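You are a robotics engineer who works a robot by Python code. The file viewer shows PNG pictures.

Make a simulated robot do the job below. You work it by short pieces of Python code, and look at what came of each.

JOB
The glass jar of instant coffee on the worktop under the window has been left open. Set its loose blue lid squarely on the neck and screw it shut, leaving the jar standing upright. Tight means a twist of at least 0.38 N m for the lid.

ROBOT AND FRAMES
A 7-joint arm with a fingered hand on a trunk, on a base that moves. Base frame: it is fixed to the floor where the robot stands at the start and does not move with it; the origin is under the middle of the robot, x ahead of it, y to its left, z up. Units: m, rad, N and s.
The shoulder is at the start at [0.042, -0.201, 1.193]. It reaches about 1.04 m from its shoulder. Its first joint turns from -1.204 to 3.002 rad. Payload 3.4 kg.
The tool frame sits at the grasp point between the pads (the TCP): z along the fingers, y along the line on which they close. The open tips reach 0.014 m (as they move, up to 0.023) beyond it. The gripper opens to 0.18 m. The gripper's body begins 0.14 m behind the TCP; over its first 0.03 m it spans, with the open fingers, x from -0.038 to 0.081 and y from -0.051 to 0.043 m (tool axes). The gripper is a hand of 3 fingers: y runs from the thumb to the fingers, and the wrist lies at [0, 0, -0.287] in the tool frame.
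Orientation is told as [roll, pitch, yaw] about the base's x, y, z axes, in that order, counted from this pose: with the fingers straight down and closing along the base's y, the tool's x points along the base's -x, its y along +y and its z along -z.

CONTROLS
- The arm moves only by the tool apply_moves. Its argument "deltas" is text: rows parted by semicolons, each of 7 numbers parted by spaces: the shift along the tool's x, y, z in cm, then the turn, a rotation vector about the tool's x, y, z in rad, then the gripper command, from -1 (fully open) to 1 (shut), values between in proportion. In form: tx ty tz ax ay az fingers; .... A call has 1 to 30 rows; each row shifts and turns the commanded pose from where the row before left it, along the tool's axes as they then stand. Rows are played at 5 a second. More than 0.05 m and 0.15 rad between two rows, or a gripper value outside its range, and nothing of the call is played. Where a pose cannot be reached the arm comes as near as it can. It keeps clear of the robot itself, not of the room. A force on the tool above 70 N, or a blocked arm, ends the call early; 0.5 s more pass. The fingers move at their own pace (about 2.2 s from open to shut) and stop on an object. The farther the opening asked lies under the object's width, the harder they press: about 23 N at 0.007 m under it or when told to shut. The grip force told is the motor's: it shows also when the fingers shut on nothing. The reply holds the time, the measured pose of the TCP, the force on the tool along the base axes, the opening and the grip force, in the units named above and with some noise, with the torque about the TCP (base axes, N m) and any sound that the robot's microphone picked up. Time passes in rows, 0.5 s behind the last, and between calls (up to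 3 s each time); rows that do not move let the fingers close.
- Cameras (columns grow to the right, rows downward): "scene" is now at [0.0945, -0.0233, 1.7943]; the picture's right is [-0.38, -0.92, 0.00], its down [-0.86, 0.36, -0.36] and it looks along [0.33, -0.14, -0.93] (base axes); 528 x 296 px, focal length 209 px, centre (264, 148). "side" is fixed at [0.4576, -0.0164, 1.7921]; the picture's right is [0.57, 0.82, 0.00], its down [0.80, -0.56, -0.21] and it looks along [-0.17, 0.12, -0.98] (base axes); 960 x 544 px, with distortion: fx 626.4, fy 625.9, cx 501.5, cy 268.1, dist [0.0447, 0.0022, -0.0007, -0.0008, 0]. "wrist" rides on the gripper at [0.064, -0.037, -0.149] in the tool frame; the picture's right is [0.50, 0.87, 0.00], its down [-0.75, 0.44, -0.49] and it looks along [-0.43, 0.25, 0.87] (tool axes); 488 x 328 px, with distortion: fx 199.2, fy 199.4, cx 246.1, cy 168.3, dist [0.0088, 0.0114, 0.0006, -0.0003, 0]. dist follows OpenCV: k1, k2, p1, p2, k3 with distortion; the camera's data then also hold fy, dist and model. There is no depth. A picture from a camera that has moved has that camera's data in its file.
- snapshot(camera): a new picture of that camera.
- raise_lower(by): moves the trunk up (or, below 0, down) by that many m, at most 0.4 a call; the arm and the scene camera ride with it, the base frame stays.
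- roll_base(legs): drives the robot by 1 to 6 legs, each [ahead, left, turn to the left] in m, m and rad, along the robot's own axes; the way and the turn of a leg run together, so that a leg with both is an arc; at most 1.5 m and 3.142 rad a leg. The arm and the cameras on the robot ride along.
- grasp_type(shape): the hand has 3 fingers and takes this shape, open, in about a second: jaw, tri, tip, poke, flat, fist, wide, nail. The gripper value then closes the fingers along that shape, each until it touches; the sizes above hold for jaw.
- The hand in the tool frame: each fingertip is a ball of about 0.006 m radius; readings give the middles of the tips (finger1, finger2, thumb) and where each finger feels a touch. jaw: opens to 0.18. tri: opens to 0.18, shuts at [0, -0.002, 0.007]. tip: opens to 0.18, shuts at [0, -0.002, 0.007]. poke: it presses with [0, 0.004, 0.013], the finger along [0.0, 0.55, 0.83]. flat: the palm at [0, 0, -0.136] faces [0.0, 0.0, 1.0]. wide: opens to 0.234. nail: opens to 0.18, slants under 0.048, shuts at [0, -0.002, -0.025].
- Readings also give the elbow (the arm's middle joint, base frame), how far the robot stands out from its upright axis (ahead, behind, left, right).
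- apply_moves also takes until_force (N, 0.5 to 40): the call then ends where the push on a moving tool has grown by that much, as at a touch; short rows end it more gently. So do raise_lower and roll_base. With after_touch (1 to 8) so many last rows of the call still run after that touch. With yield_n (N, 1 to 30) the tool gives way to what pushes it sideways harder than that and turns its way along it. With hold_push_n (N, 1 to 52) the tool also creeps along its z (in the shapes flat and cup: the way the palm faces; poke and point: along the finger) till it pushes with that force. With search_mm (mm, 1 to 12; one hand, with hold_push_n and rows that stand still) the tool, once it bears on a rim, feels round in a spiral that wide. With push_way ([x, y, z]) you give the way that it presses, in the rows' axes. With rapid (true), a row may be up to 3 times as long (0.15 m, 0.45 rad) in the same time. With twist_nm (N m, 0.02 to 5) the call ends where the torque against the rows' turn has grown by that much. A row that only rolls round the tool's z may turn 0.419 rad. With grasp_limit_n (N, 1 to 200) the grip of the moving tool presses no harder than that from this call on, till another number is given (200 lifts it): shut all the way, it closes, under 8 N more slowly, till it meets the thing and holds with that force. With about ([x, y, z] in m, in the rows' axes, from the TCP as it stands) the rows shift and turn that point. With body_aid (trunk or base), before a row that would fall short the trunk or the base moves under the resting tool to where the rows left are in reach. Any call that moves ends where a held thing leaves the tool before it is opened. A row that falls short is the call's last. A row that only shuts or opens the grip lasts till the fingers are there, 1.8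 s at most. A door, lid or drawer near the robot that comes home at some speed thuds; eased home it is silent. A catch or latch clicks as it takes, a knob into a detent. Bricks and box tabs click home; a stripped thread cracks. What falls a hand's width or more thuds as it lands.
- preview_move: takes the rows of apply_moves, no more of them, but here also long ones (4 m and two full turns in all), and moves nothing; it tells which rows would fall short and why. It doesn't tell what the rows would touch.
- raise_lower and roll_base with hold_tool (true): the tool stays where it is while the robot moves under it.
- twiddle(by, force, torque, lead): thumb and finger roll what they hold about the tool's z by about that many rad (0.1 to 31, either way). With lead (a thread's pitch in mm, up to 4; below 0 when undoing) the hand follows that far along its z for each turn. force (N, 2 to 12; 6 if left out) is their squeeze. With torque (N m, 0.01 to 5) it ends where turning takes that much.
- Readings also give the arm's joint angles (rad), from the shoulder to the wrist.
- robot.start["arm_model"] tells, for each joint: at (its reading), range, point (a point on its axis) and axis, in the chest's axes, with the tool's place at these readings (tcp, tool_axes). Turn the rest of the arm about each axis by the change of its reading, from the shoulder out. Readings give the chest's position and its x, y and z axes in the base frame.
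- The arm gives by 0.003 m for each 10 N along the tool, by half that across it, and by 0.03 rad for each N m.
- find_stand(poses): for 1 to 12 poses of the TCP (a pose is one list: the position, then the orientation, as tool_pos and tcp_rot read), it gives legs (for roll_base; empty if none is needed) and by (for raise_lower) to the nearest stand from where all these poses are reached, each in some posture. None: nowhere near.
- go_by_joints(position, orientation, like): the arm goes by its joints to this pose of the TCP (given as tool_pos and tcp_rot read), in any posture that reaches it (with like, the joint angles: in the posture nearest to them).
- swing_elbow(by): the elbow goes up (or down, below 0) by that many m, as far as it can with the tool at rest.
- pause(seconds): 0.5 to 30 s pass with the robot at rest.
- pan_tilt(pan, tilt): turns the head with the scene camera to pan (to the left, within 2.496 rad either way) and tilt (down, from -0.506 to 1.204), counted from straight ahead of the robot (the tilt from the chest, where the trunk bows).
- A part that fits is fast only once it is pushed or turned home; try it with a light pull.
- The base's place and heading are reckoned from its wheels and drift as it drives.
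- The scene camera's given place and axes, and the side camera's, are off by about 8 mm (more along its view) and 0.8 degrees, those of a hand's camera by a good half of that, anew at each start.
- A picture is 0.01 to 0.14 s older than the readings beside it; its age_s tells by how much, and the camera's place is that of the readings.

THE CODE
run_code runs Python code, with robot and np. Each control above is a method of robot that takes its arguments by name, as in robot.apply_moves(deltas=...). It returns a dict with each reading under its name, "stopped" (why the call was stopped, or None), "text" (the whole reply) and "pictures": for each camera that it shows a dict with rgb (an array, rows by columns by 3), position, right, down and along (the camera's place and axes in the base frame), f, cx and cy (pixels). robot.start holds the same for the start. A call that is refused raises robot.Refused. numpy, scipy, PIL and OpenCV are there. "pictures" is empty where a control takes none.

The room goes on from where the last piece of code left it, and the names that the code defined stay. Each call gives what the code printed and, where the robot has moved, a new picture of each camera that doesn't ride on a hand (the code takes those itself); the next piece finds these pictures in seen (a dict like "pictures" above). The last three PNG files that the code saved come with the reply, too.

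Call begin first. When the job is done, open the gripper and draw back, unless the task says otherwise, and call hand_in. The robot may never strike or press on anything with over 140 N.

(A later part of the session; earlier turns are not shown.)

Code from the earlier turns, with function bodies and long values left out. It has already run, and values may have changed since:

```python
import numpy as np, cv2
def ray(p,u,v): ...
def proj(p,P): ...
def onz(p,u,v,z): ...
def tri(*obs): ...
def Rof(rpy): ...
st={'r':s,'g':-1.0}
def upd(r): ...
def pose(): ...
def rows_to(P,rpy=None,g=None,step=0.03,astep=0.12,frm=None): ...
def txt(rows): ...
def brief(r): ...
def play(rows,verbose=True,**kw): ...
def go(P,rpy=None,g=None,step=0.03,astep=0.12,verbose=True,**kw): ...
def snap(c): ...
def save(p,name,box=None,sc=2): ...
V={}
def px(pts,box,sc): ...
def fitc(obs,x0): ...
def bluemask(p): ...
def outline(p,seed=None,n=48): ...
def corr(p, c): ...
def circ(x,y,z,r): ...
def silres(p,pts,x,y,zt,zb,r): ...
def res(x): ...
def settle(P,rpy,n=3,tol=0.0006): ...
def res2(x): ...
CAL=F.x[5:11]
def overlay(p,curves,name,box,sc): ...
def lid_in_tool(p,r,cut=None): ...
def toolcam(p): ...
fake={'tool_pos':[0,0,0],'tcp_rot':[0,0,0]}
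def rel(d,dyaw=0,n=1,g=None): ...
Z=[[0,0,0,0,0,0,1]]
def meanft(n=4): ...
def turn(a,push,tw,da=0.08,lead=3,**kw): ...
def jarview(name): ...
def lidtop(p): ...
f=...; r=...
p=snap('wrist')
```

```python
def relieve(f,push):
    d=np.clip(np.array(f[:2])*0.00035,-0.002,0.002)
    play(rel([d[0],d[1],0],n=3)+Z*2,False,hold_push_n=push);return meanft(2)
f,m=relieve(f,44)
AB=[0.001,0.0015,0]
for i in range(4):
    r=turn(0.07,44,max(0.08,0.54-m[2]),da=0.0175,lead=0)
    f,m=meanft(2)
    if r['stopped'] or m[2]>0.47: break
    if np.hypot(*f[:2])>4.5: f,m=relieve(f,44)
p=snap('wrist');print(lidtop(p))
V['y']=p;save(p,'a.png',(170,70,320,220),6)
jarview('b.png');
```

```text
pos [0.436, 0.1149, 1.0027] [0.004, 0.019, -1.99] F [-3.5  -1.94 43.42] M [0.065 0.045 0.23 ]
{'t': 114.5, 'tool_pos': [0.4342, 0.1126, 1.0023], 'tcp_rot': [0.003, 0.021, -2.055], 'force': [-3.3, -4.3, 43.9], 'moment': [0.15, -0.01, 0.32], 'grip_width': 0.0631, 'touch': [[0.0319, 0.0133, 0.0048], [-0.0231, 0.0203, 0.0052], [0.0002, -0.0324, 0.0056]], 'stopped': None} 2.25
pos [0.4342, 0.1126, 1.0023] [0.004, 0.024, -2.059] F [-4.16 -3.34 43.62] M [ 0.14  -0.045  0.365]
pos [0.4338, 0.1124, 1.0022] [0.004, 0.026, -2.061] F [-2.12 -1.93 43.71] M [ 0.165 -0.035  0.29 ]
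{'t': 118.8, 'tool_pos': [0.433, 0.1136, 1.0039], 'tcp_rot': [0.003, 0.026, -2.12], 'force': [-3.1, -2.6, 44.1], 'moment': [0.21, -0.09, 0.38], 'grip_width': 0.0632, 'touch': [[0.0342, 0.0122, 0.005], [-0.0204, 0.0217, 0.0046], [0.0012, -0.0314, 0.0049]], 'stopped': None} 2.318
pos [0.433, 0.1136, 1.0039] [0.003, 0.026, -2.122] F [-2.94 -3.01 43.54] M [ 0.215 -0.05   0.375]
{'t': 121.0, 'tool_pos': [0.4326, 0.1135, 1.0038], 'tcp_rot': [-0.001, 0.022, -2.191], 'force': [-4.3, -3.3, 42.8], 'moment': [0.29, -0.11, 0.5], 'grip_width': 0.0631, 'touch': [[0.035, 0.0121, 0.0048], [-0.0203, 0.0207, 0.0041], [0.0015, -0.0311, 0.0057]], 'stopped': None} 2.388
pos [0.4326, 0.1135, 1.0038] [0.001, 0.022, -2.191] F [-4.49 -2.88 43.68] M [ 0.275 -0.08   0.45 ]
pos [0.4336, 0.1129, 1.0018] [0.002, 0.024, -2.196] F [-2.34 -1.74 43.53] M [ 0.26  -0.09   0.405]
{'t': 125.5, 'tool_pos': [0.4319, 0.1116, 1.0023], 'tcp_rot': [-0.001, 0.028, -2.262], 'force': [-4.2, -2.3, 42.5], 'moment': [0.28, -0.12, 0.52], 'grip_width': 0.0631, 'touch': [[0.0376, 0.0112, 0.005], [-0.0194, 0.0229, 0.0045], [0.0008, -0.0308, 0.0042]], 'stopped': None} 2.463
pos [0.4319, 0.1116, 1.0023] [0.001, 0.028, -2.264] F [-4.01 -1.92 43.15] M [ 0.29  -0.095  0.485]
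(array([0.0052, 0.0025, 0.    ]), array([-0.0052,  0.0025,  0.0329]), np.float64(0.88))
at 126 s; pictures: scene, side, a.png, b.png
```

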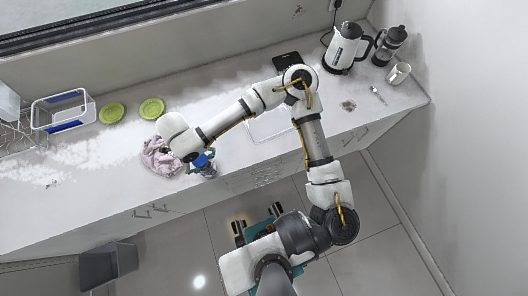

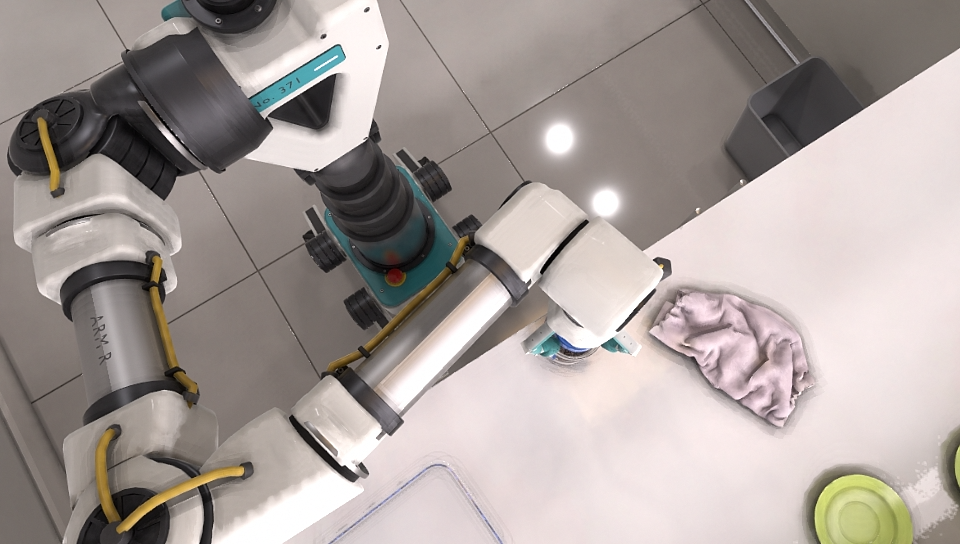

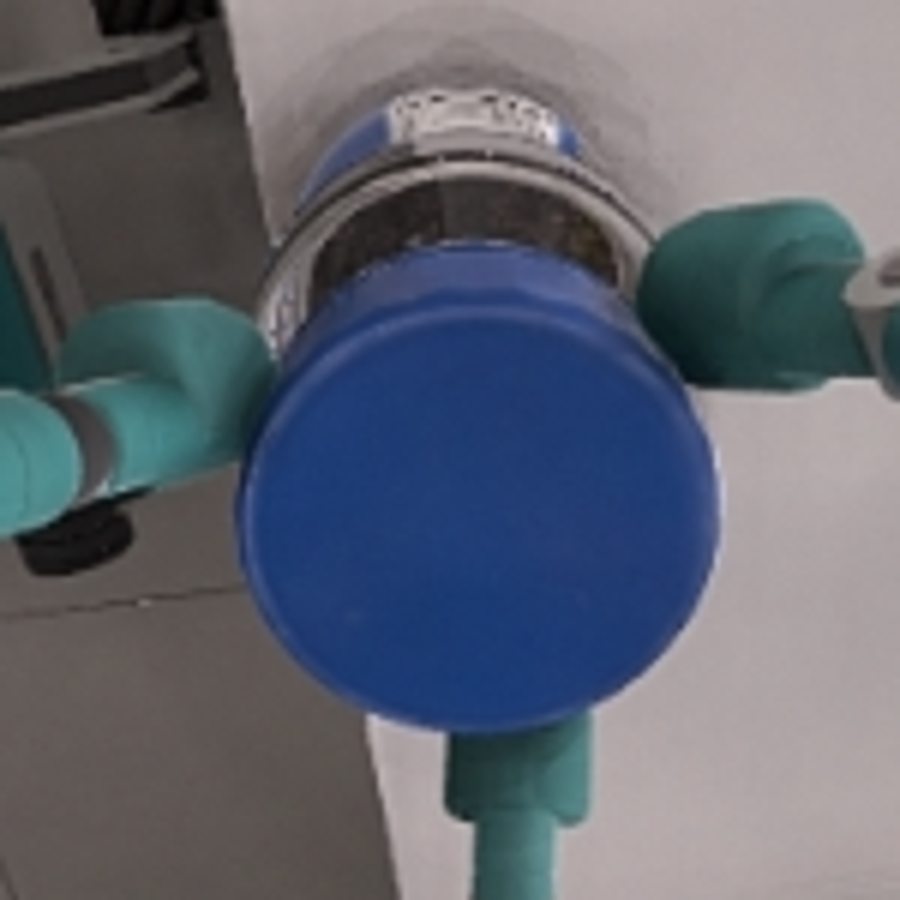

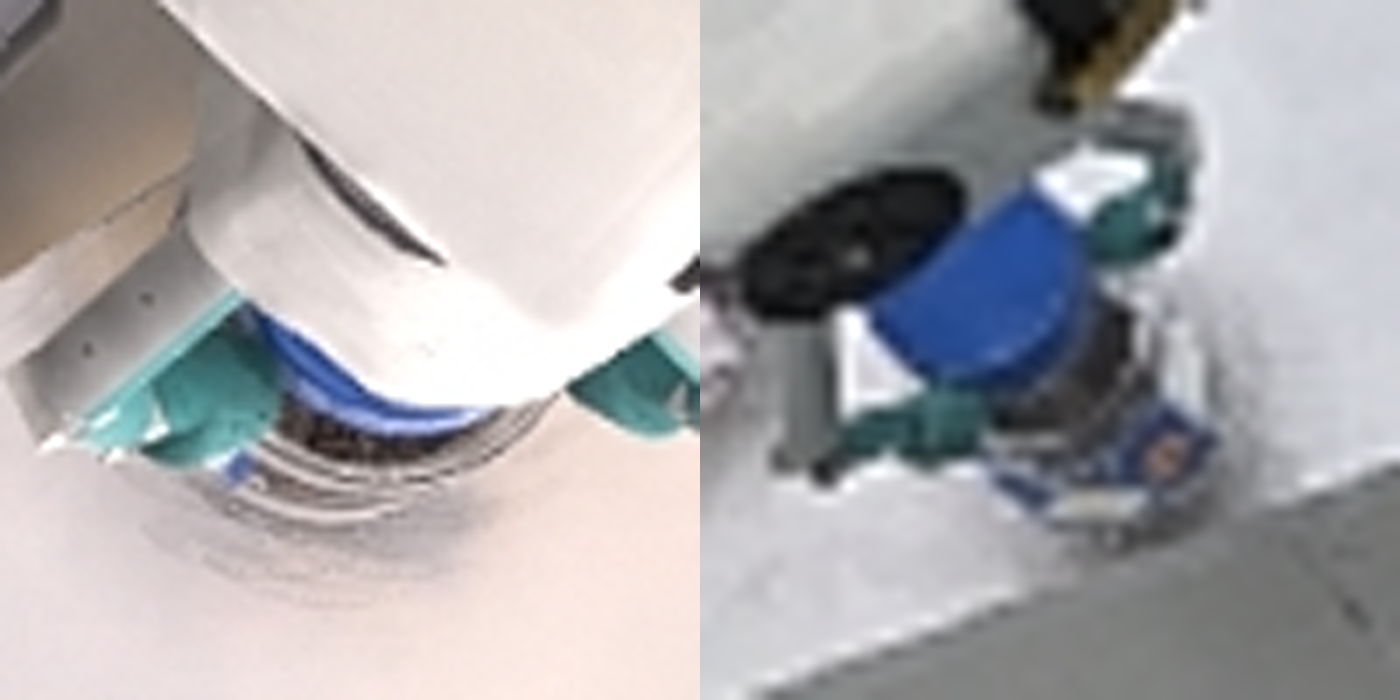

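```python
AB=[0.005,0.002,0]
for i in range(2):
    r=turn(0.06,46,0.12,da=0.015,lead=0)
    f,m=meanft(3)
    if r['stopped'] or m[2]>0.54 or np.hypot(*f[:2])>7: break
p=snap('wrist');print(lidtop(p))
V['z']=p;save(p,'a.png',(170,70,320,220),6)
jarview('b.png');
```

```text
{'t': 127.7, 'tool_pos': [0.4316, 0.1125, 1.0013], 'tcp_rot': [-0.002, 0.028, -2.32], 'force': [-4.3, -2.6, 45.7], 'moment': [0.3, -0.17, 0.57], 'grip_width': 0.0632, 'touch': [[0.0373, 0.0112, 0.0053], [-0.018, 0.022, 0.0036], [0.0007, -0.0311, 0.0047]], 'stopped': None} 2.522
pos [0.4315, 0.1126, 1.0013] [-0.002, 0.028, -2.322] F [-4.54 -2.08 45.06] M [ 0.28  -0.16   0.537]
{'t': 130.4, 'tool_pos': [0.4311, 0.1128, 1.0019], 'tcp_rot': [-0.004, 0.03, -2.379], 'force': [-5.7, -1.1, 44.9], 'moment': [0.31, -0.19, 0.49], 'grip_width': 0.0633, 'touch': [[0.0367, 0.0106, 0.005], [-0.0173, 0.021, 0.004], [0.0018, -0.0308, 0.0043]], 'stopped': None} 2.581
pos [0.4311, 0.1128, 1.0019] [-0.004, 0.03, -2.381] F [-5.13 -1.07 44.92] M [ 0.307 -0.173  0.537]
(array([0.0055, 0.0023, 0.    ]), array([-0.0055,  0.0023,  0.0331]), np.float64(0.91))
at 132 s; pictures: scene, side, a.png, b.png
```

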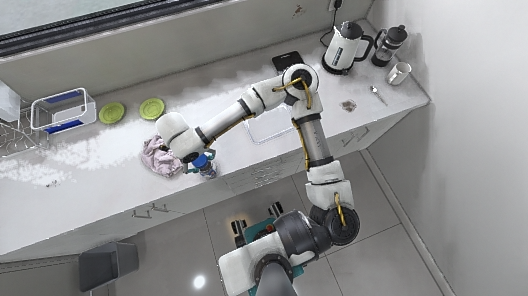

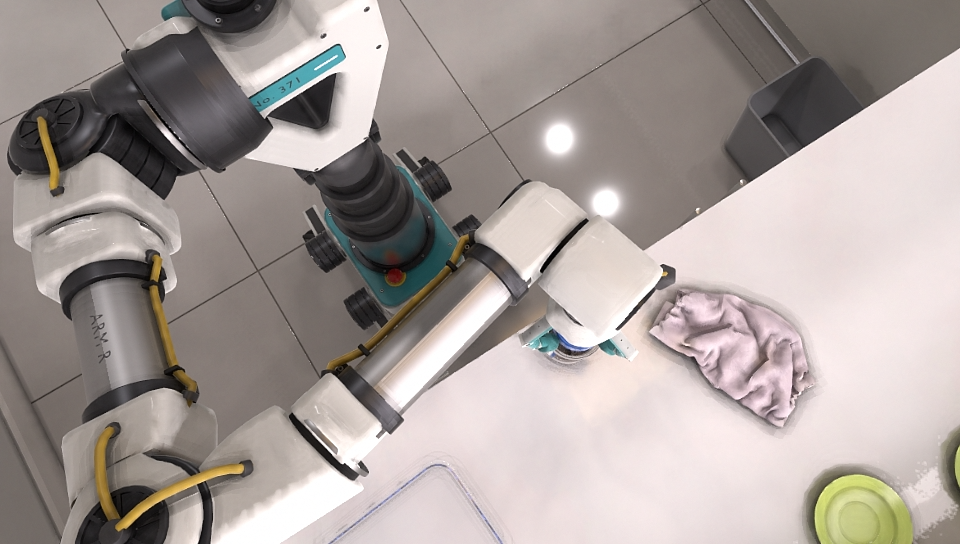

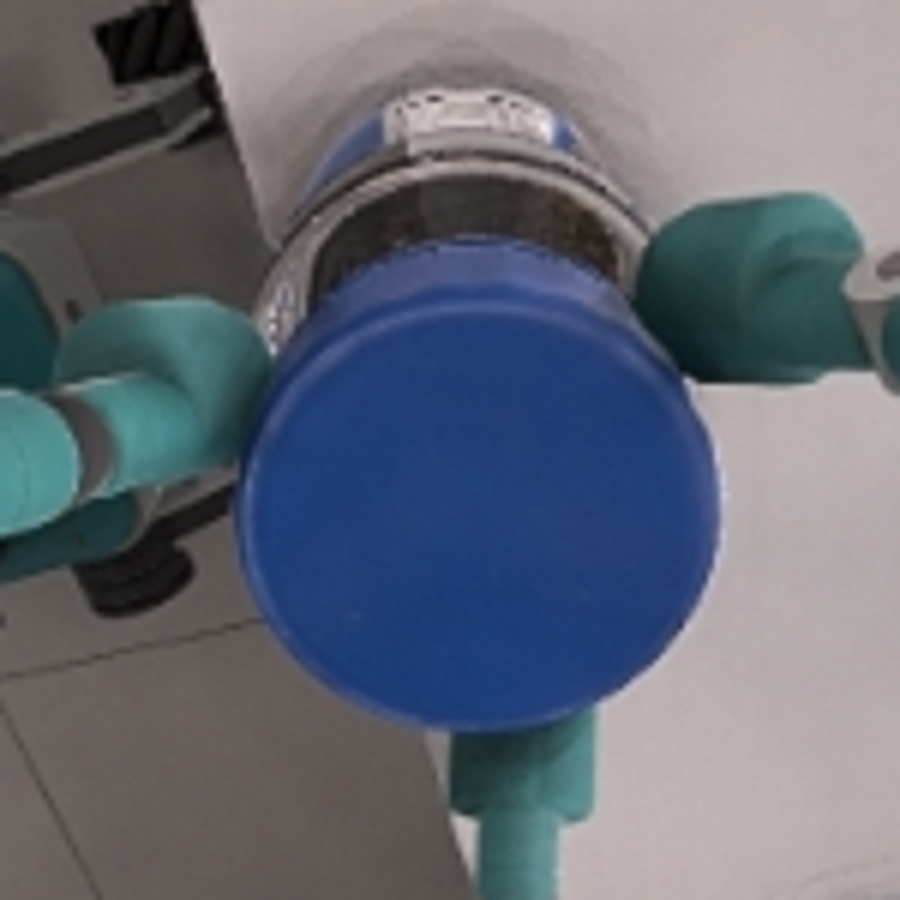

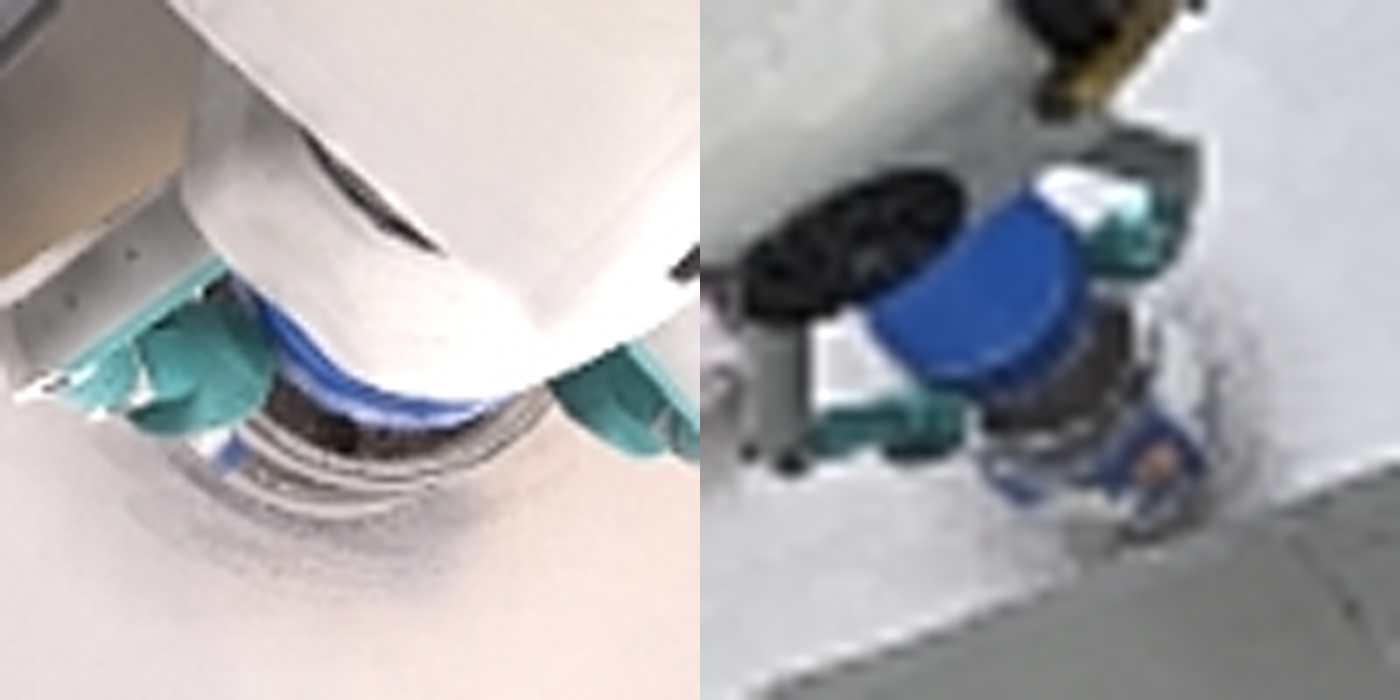

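```python
def ease(push,back,f):
    d=np.clip(np.array(f[:2])*0.0003,-0.0015,0.0015)
    rows=[list(x) for x in rel([d[0],d[1],0],n=3)]
    for x in rows: x[5]=-back/3
    r=play(rows+Z*3,False,hold_push_n=push,about=AB)
    if r['stopped']: print(r['stopped'])
    return meanft(2)
for push in (42,38,34,30):
    back=0.04 if m[2]>0.25 else (0.02 if m[2]>0.12 else 0)
    f,m=ease(push,back,f)
print(st['r']['touch'])
p=snap('wrist');print(lidtop(p));save(p,'a.png',(170,70,320,220),6)
```

```text
pos [0.4312, 0.1128, 1.0021] [-0.004, 0.03, -2.352] F [-2.55  0.64 41.1 ] M [ 0.295 -0.19   0.25 ]
pos [0.4313, 0.1129, 1.0024] [-0.003, 0.027, -2.339] F [-1.16  1.13 37.06] M [ 0.24  -0.205  0.165]
pos [0.4303, 0.1151, 1.0028] [0.006, 0.028, -2.318] F [ 0.74  1.27 34.72] M [ 0.175 -0.15   0.08 ]
pos [0.4303, 0.1151, 1.0031] [0.006, 0.024, -2.319] F [ 1.08  1.92 30.42] M [ 0.175 -0.165  0.09 ]
[[0.0356, 0.0121, 0.0053], [-0.0191, 0.0211, 0.0049], [0.0011, -0.0307, 0.0048]]
(array([0.0052, 0.0025, 0.    ]), array([-0.0052,  0.0025,  0.0328]), np.float64(0.72))
at 142 s; pictures: scene, side, a.png
```

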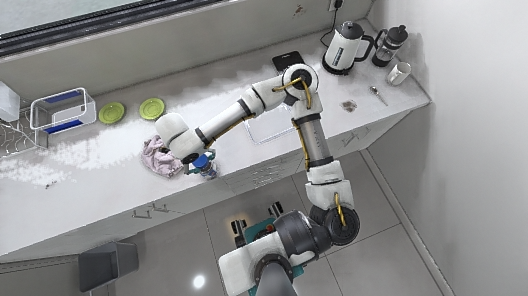

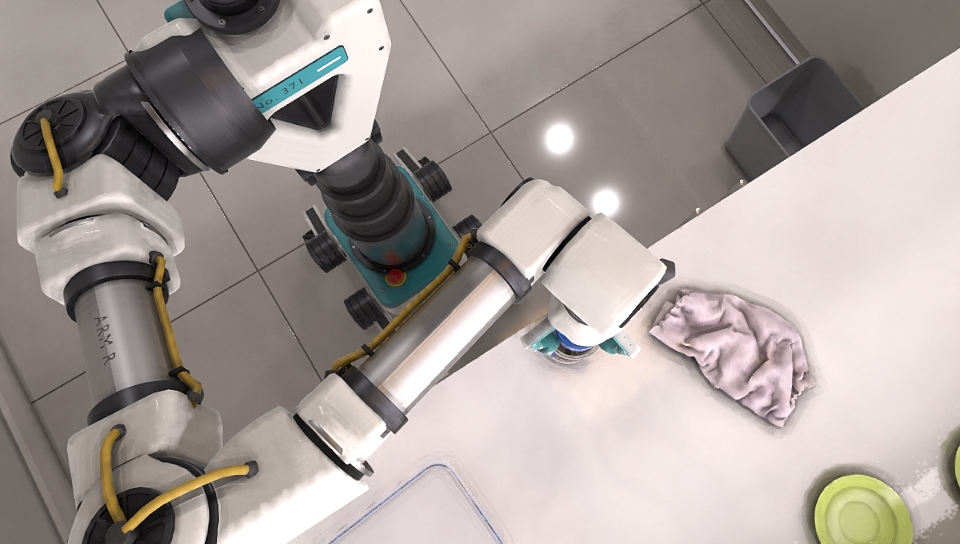

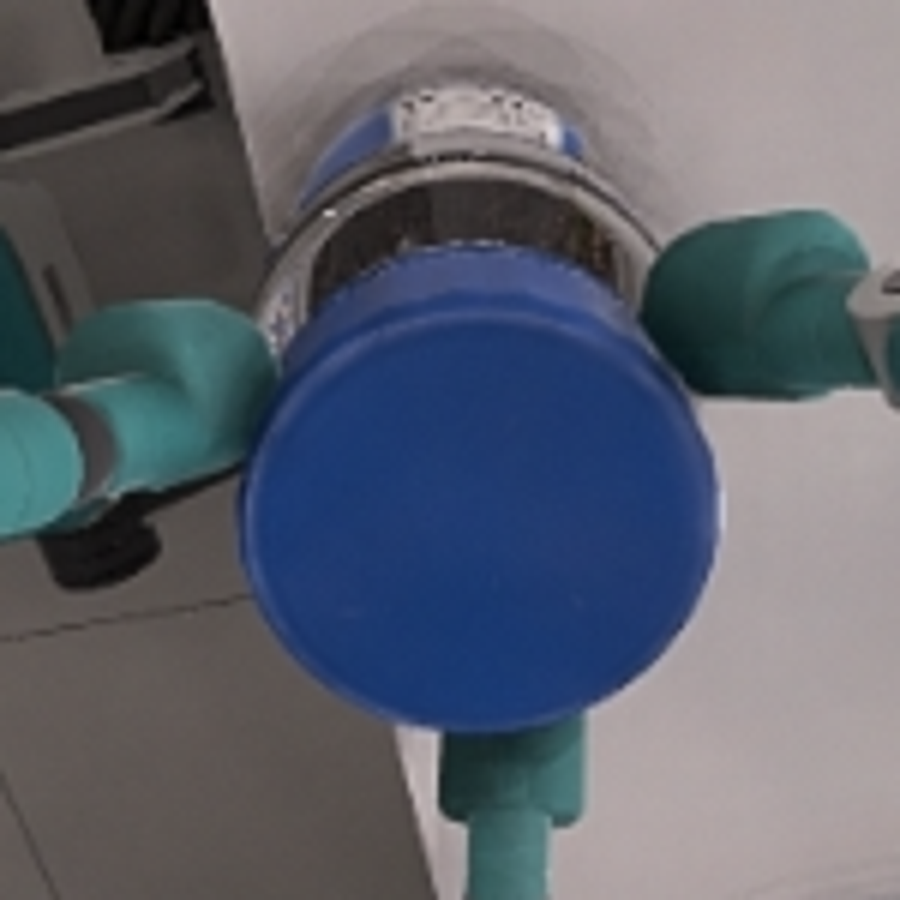

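```python
for push in (25,20,15,10,7,4,3):
    back=0.015 if m[2]>0.12 else 0
    f,m=ease(push,back,f)
print(st['r']['touch'])
p=snap('wrist');print(lidtop(p));save(p,'a.png',(170,70,320,220),6)
jarview('b.png');
```

```text
pos [0.4311, 0.113, 1.0029] [0.006, 0.022, -2.319] F [ 1.86  2.52 24.66] M [ 0.12  -0.165  0.085]
pos [0.4315, 0.1133, 1.0033] [0.007, 0.018, -2.316] F [ 0.28  1.33 20.62] M [ 0.12 -0.15  0.15]
pos [0.431, 0.1139, 1.0044] [0.004, 0.018, -2.307] F [ 1.07  1.69 14.23] M [ 0.045 -0.135  0.11 ]
pos [0.4311, 0.1141, 1.0046] [0.004, 0.016, -2.307] F [ 0.64  1.   10.3 ] M [ 0.035 -0.125  0.065]
pos [0.4314, 0.1147, 1.0047] [0.0, 0.013, -2.308] F [0.26 0.18 7.84] M [ 0.03  -0.115  0.025]
pos [0.4313, 0.1146, 1.005] [0.003, 0.012, -2.309] F [0.58 0.34 3.8 ] M [ 0.03 -0.13  0.03]
pos [0.4312, 0.1145, 1.005] [0.003, 0.012, -2.309] F [1.03 0.92 3.47] M [ 0.045 -0.145 -0.01 ]
[[0.0351, 0.0117, 0.0057], [-0.0209, 0.021, 0.0054], [0.0004, -0.0307, 0.0052]]
(array([0.0054, 0.002 , 0.    ]), array([-0.0054,  0.002 ,  0.0324]), np.float64(0.66))
at 159 s; pictures: scene, side, a.png, b.png
```

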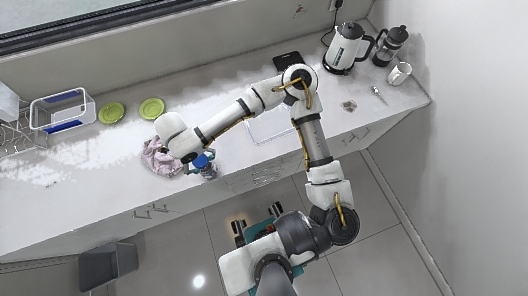

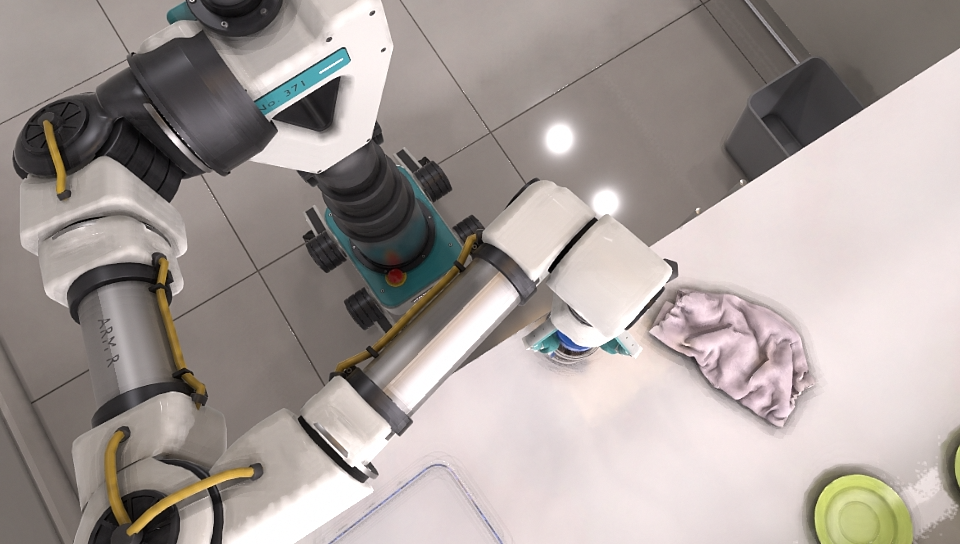

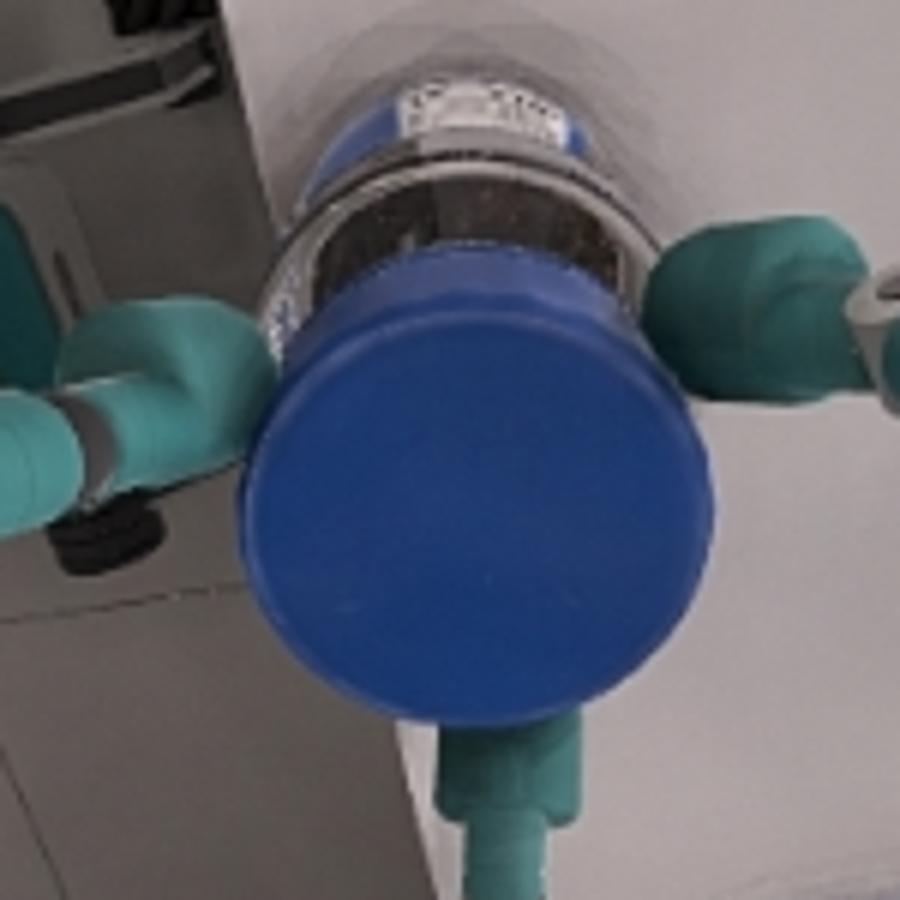

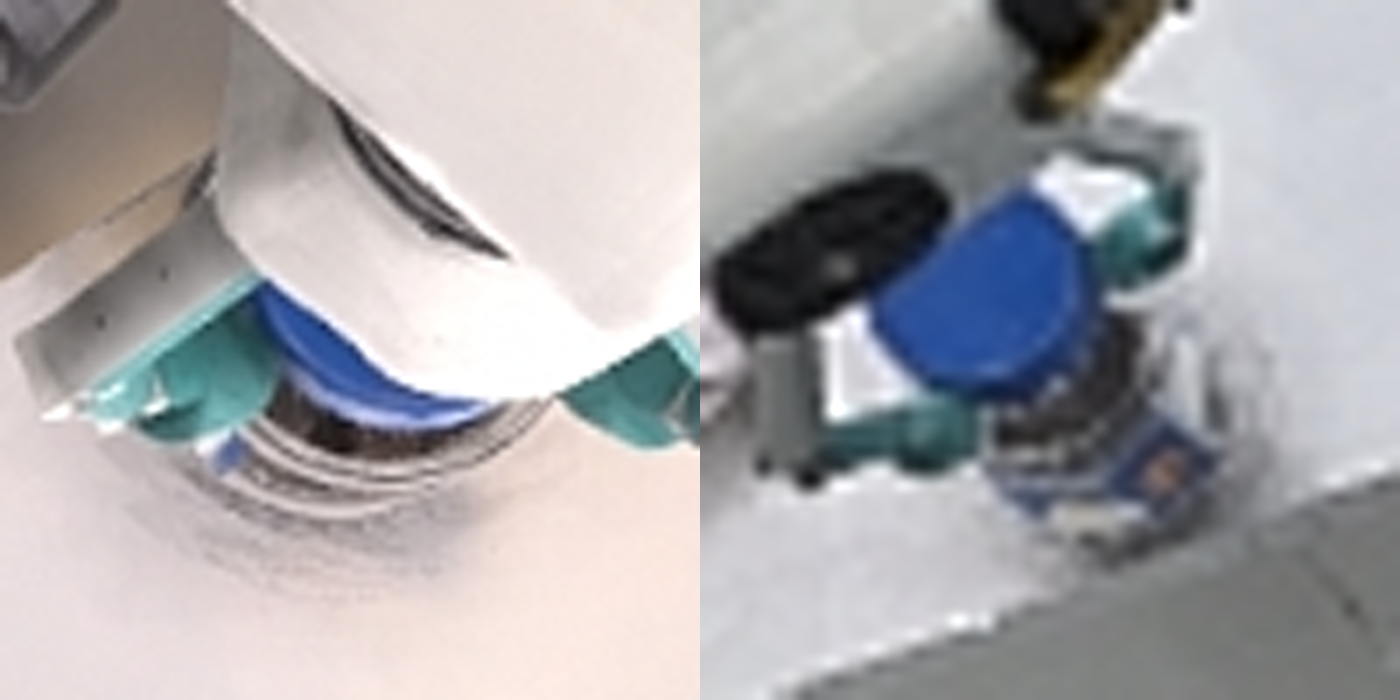

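```python
for g in (12,6,3):
    r=play(Z*3,grasp_limit_n=g);f,m=meanft(1)
    if np.hypot(*f[:2])>2.5: f,m=ease(3,0,f)
r=play([[0,0,0,0,0,0,-0.3]]*4,'full')
p=snap('wrist');save(p,'a.png')
jarview('b.png');
```

```text
{'t': 160.0, 'tool_pos': [0.4315, 0.1146, 1.0057], 'tcp_rot': [0.001, 0.013, -2.308], 'force': [1.6, 0.8, 4.4], 'moment': [0.07, -0.1, 0.02], 'grip_width': 0.0617, 'finger_force': 12.7, 'joint angles': [1.957, 0.216, -1.616, 2.016, 1.854, -1.456, 2.513], 'stopped': None}
pos [0.4315, 0.1146, 1.0056] [0.001, 0.013, -2.308] F [2.32 0.77 4.91] M [ 0.04 -0.09  0.04]
{'t': 161.7, 'tool_pos': [0.4315, 0.1146, 1.006], 'tcp_rot': [0.001, 0.013, -2.307], 'force': [2.9, 0.5, 6.2], 'moment': [0.04, -0.04, 0.06], 'grip_width': 0.0611, 'finger_force': 6.5, 'joint angles': [1.957, 0.216, -1.616, 2.014, 1.855, -1.457, 2.512], 'stopped': None}
pos [0.4314, 0.1148, 1.0059] [0.002, 0.011, -2.307] F [2.08 0.33 6.36] M [ 0.07 -0.08  0.02]
{'t': 163.4, 'tool_pos': [0.4316, 0.1145, 1.0058], 'tcp_rot': [0.003, 0.008, -2.304], 'force': [2.2, 0.6, 5.2], 'moment': [0.05, -0.08, 0.06], 'grip_width': 0.0624, 'finger_force': 2.9, 'joint angles': [1.957, 0.213, -1.616, 2.012, 1.857, -1.459, 2.51], 'stopped': None}
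pos [0.4315, 0.1143, 1.006] [0.003, 0.006, -2.304] F [2.19 0.31 4.87] M [ 0.01 -0.09  0.09]
t: 167.0
tool_pos: [0.432, 0.1146, 1.0062]
tcp_rot: [0.002, 0.006, -2.304]
force: [0.5, -0.1, 0.5]
mean force: [0.28, -0.05, 0.39]
moment: [-0.03, -0.03, -0.01]
grip_width: 0.1145
finger_force: 0.0
shape: jaw
fingertips: [[0.057, 0.033, 0.0069], [-0.0561, 0.032, 0.0074], [-0.0002, -0.0642, 0.0075]]
joint angles: [1.957, 0.213, -1.614, 2.011, 1.859, -1.461, 2.508]
elbow: [0.4013, -0.2523, 1.3233]
joints allow a turn about the tool's z of: [0.524, -5.411]
trunk travel left (down, up): [-0.31, 0.232]
robot x, y, heading: [-0.0036, 0.0035, -0.001]
stands out: [0.518, 0.256, 0.239, 0.317]
chest position: [0.0225, -0.0039, 1.2034]
chest axes: [[0.9978, 0.0001, -0.0665], [0.0, 1.0, 0.002], [0.0665, -0.0019, 0.9978]]
head pan, tilt: [-0.391, 1.201]
at 167 s; pictures: scene, side, a.png, b.png
```

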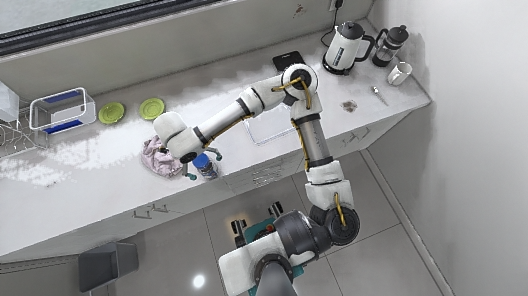

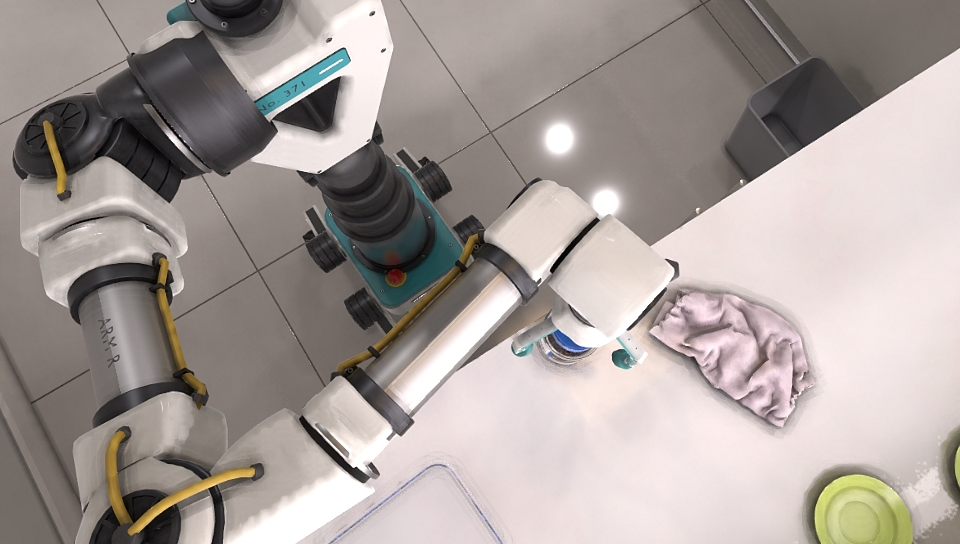

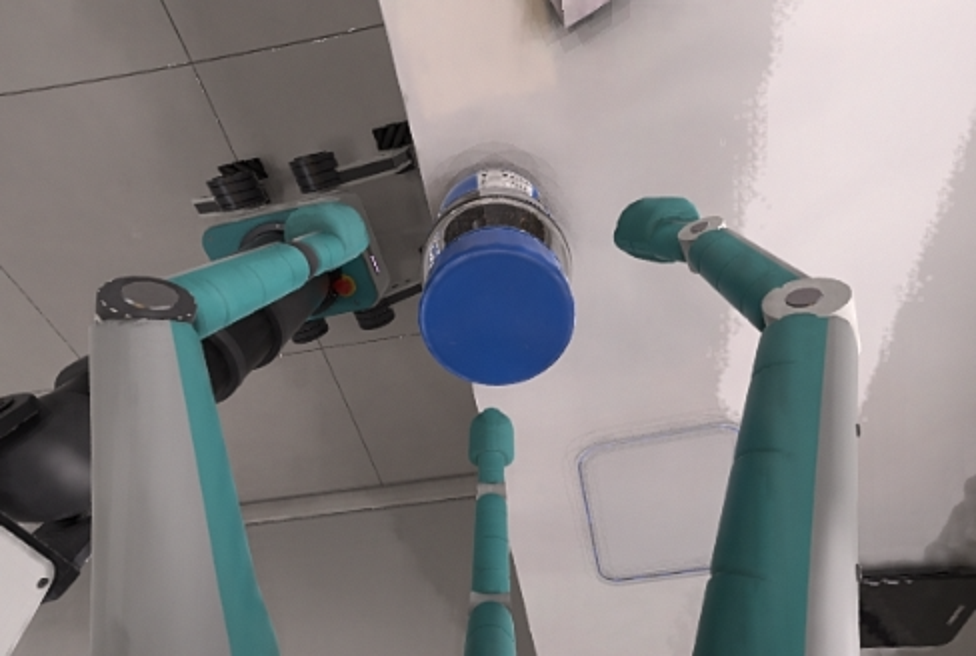

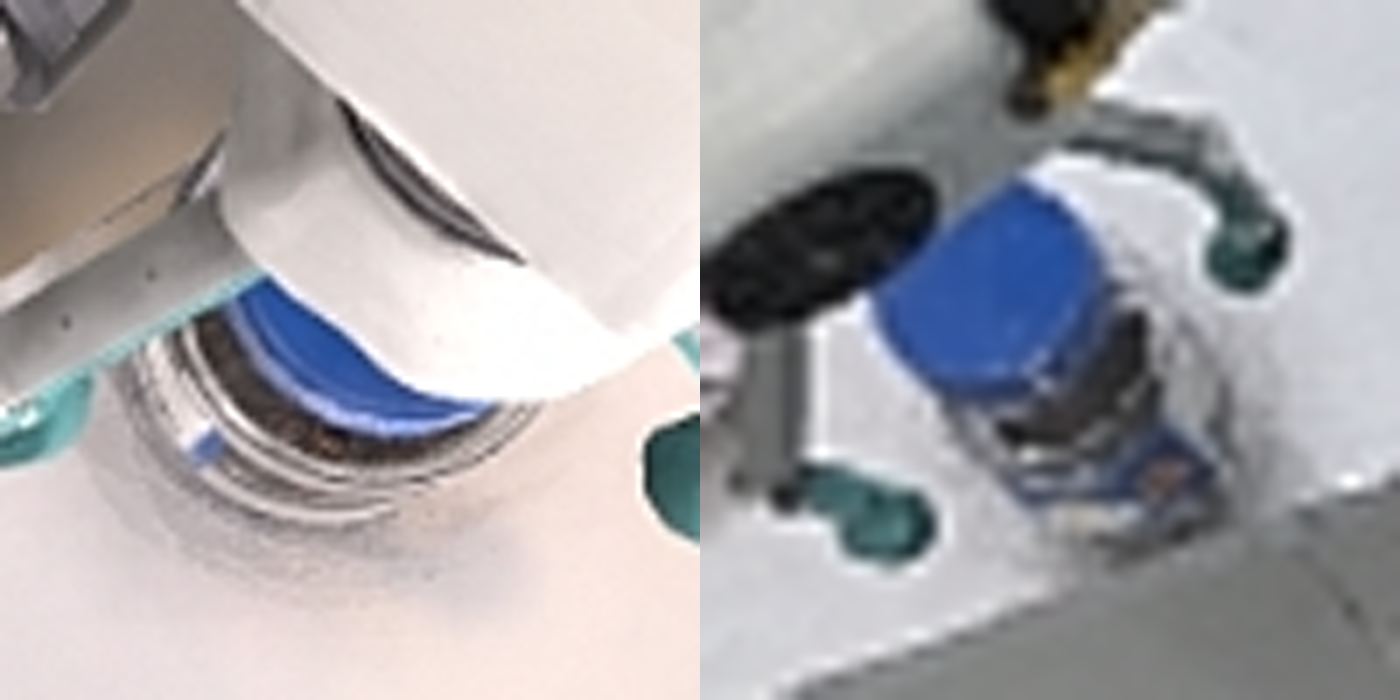

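```python
P,R=pose()
go([P[0],P[1],1.07],[0,0,-2.3],step=0.015,grasp_limit_n=200)
go([0.49,0.05,1.08],[0,0,-0.6],astep=0.14)
go([0.57,-0.03,1.06],[0,0,1.2],astep=0.14)
go([0.57,-0.03,0.99],[0,0,1.2],step=0.02)
upd(robot.pause(seconds=0.5))
V['A']=snap('wrist');save(V['A'],'a.png')
save(V['A'],'b.png',(240,160,390,328),6)
jarview('c.png');
```

```text
{'t': 168.6, 'tool_pos': [0.4324, 0.1144, 1.0698], 'tcp_rot': [-0.002, -0.001, -2.297], 'force': [0.5, -0.2, 0.0], 'moment': [-0.01, -0.01, -0.01], 'grip_width': 0.1145, 'finger_force': 0.1, 'joint angles': [2.025, 0.211, -1.52, 1.936, 1.976, -1.555, 2.457], 'stopped': None}
{'t': 171.9, 'tool_pos': [0.4891, 0.0489, 1.0791], 'tcp_rot': [0.003, 0.003, -0.599], 'force': [0.8, -0.2, 0.4], 'moment': [-0.04, -0.01, -0.04], 'grip_width': 0.1145, 'finger_force': 0.1, 'joint angles': [1.887, 0.342, -1.393, 1.899, 1.881, -1.737, 0.634], 'stopped': None}
{'t': 175.2, 'tool_pos': [0.5708, -0.0298, 1.0568], 'tcp_rot': [-0.001, 0.0, 1.199], 'force': [0.3, -0.5, 0.7], 'moment': [-0.02, 0.05, -0.02], 'grip_width': 0.1145, 'finger_force': 0.1, 'joint angles': [1.841, 0.457, -1.44, 1.766, 1.791, -1.752, -1.429], 'stopped': None}
{'t': 176.6, 'tool_pos': [0.5684, -0.0304, 0.9912], 'tcp_rot': [-0.001, 0.0, 1.199], 'force': [0.1, -0.2, -0.1], 'moment': [-0.01, -0.01, -0.01], 'grip_width': 0.1145, 'finger_force': 0.0, 'joint angles': [1.74, 0.482, -1.485, 1.831, 1.688, -1.679, -1.41], 'stopped': None}
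at 177 s; pictures: scene, side, a.png, b.png, c.png
```

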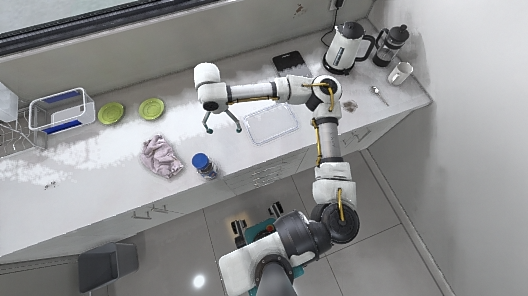

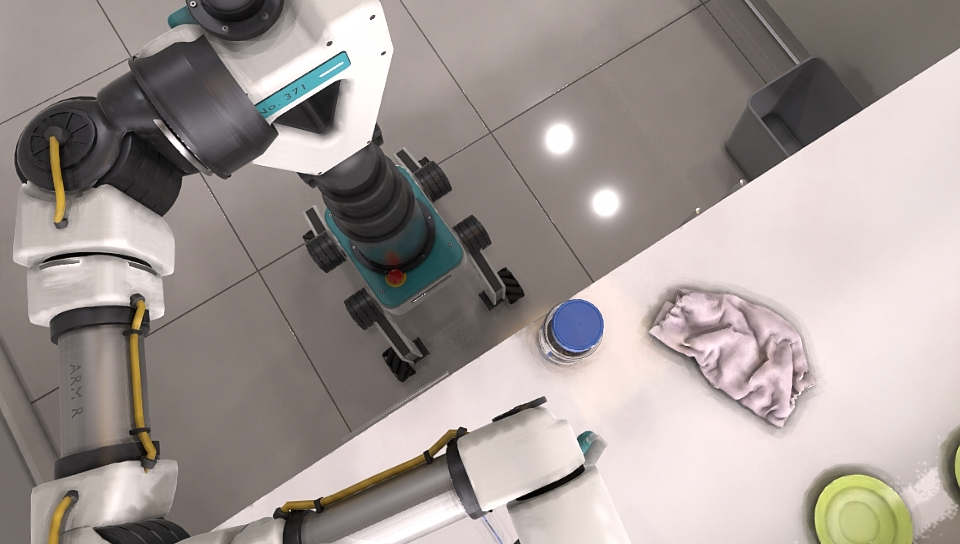

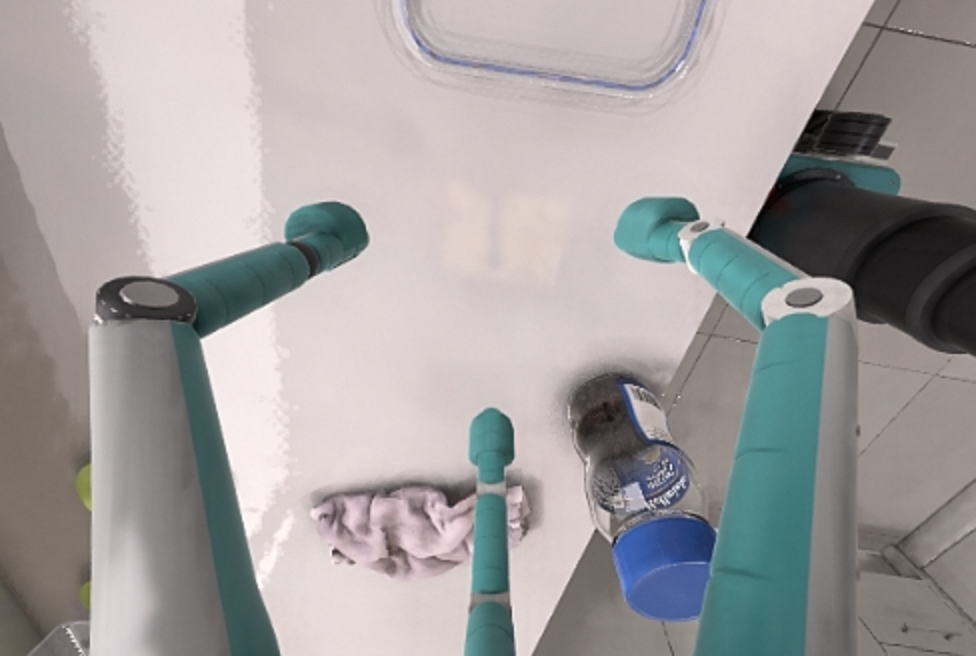

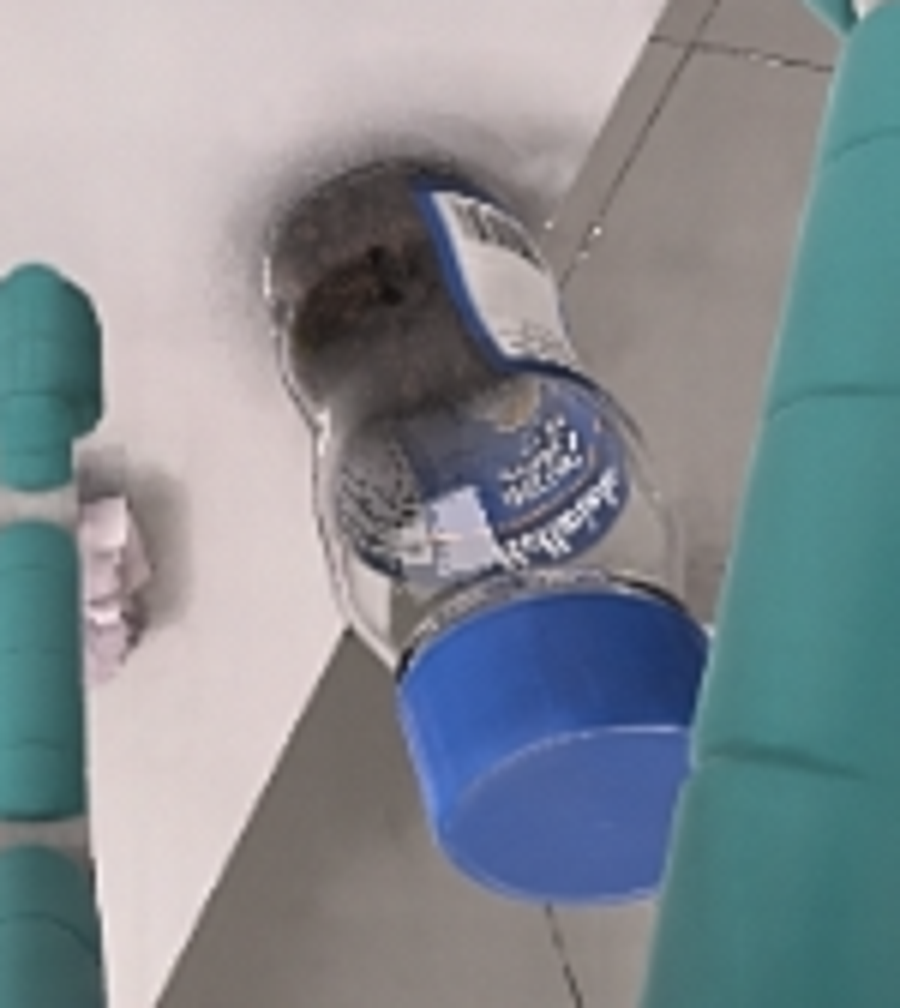

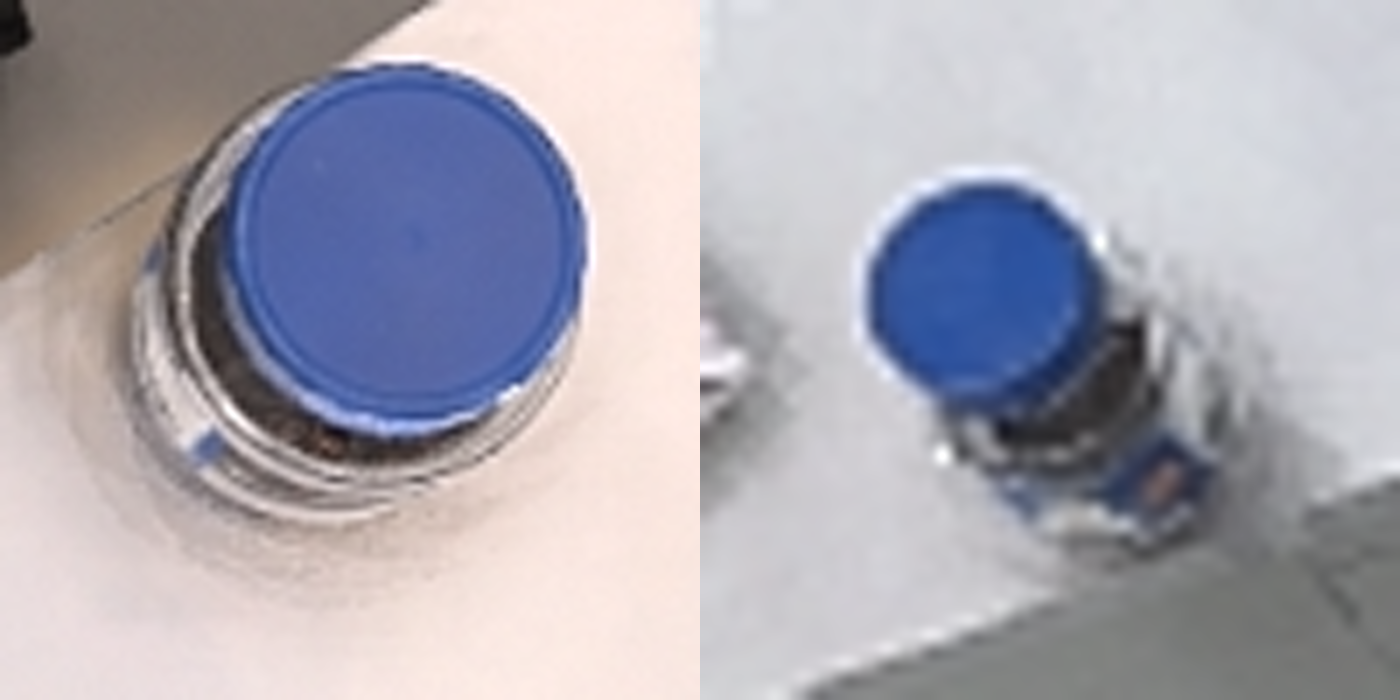

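```python
go([0.57,-0.03,0.99],[0,0,1.95],astep=0.14);upd(robot.pause(seconds=0.5))
V['B']=snap('wrist')
obs=[]
q=corr(V['B'],CAL);u=proj(q,[[.436,.115,.998]])[0];print(u)
J=[.4360,.1145]
box=(int(u[0])-60,int(u[1])-70,int(u[0])+60,min(328,int(u[1])+50))
overlay(q,[(circ(*J,1.009,.0318),(255,0,0)),(circ(*J,.9855,.0322),(0,255,0))],'a.png',box,7)
overlay(corr(V['A'],CAL),[(circ(*J,1.009,.0318),(255,0,0)),(circ(*J,.9855,.0322),(0,255,0))],'b.png',(275,210,395,328),7)
go([0.57,-0.05,1.12],[0,0,1.95],step=0.025)
r=go([0.52,-0.12,1.14],[0,0,0.6],g=-1,astep=0.14)
r=upd(robot.pause(seconds=2));brief(r)
```

```text
{'t': 178.7, 'tool_pos': [0.57, -0.0298, 0.9903], 'tcp_rot': [0.005, 0.001, 1.95], 'force': [-0.1, -0.2, 0.5], 'moment': [-0.01, 0.03, 0.0], 'grip_width': 0.1145, 'finger_force': 0.0, 'joint angles': [1.716, 0.471, -1.457, 1.817, 1.677, -1.705, -2.164], 'stopped': None}
[219.49263091 296.47372371]
{'t': 181.0, 'tool_pos': [0.5699, -0.05, 1.121], 'tcp_rot': [-0.003, 0.004, 1.951], 'force': [0.9, -0.1, 0.5], 'moment': [0.02, -0.04, -0.01], 'grip_width': 0.1145, 'finger_force': 0.1, 'joint angles': [2.004, 0.475, -1.457, 1.702, 1.923, -1.798, -2.234], 'stopped': None}
{'t': 183.6, 'tool_pos': [0.52, -0.12, 1.1399], 'tcp_rot': [0.0, -0.006, 0.602], 'force': [0.3, -0.4, 0.6], 'moment': [-0.05, 0.01, 0.0], 'grip_width': 0.1792, 'finger_force': 0.1, 'joint angles': [2.18, 0.679, -1.592, 1.897, 2.065, -1.73, -0.918], 'stopped': None}
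{'t': 185.6, 'tool_pos': [0.5202, -0.12, 1.1396], 'tcp_rot': [0.0, -0.007, 0.602], 'force': [0.3, 0.2, -1.2], 'moment': [-0.04, -0.01, 0.05], 'grip_width': 0.1792, 'finger_force': 0.0, 'joint angles': [2.178, 0.679, -1.592, 1.897, 2.063, -1.728, -0.92], 'stopped': None}
at 186 s; pictures: scene, side, a.png, b.png
```

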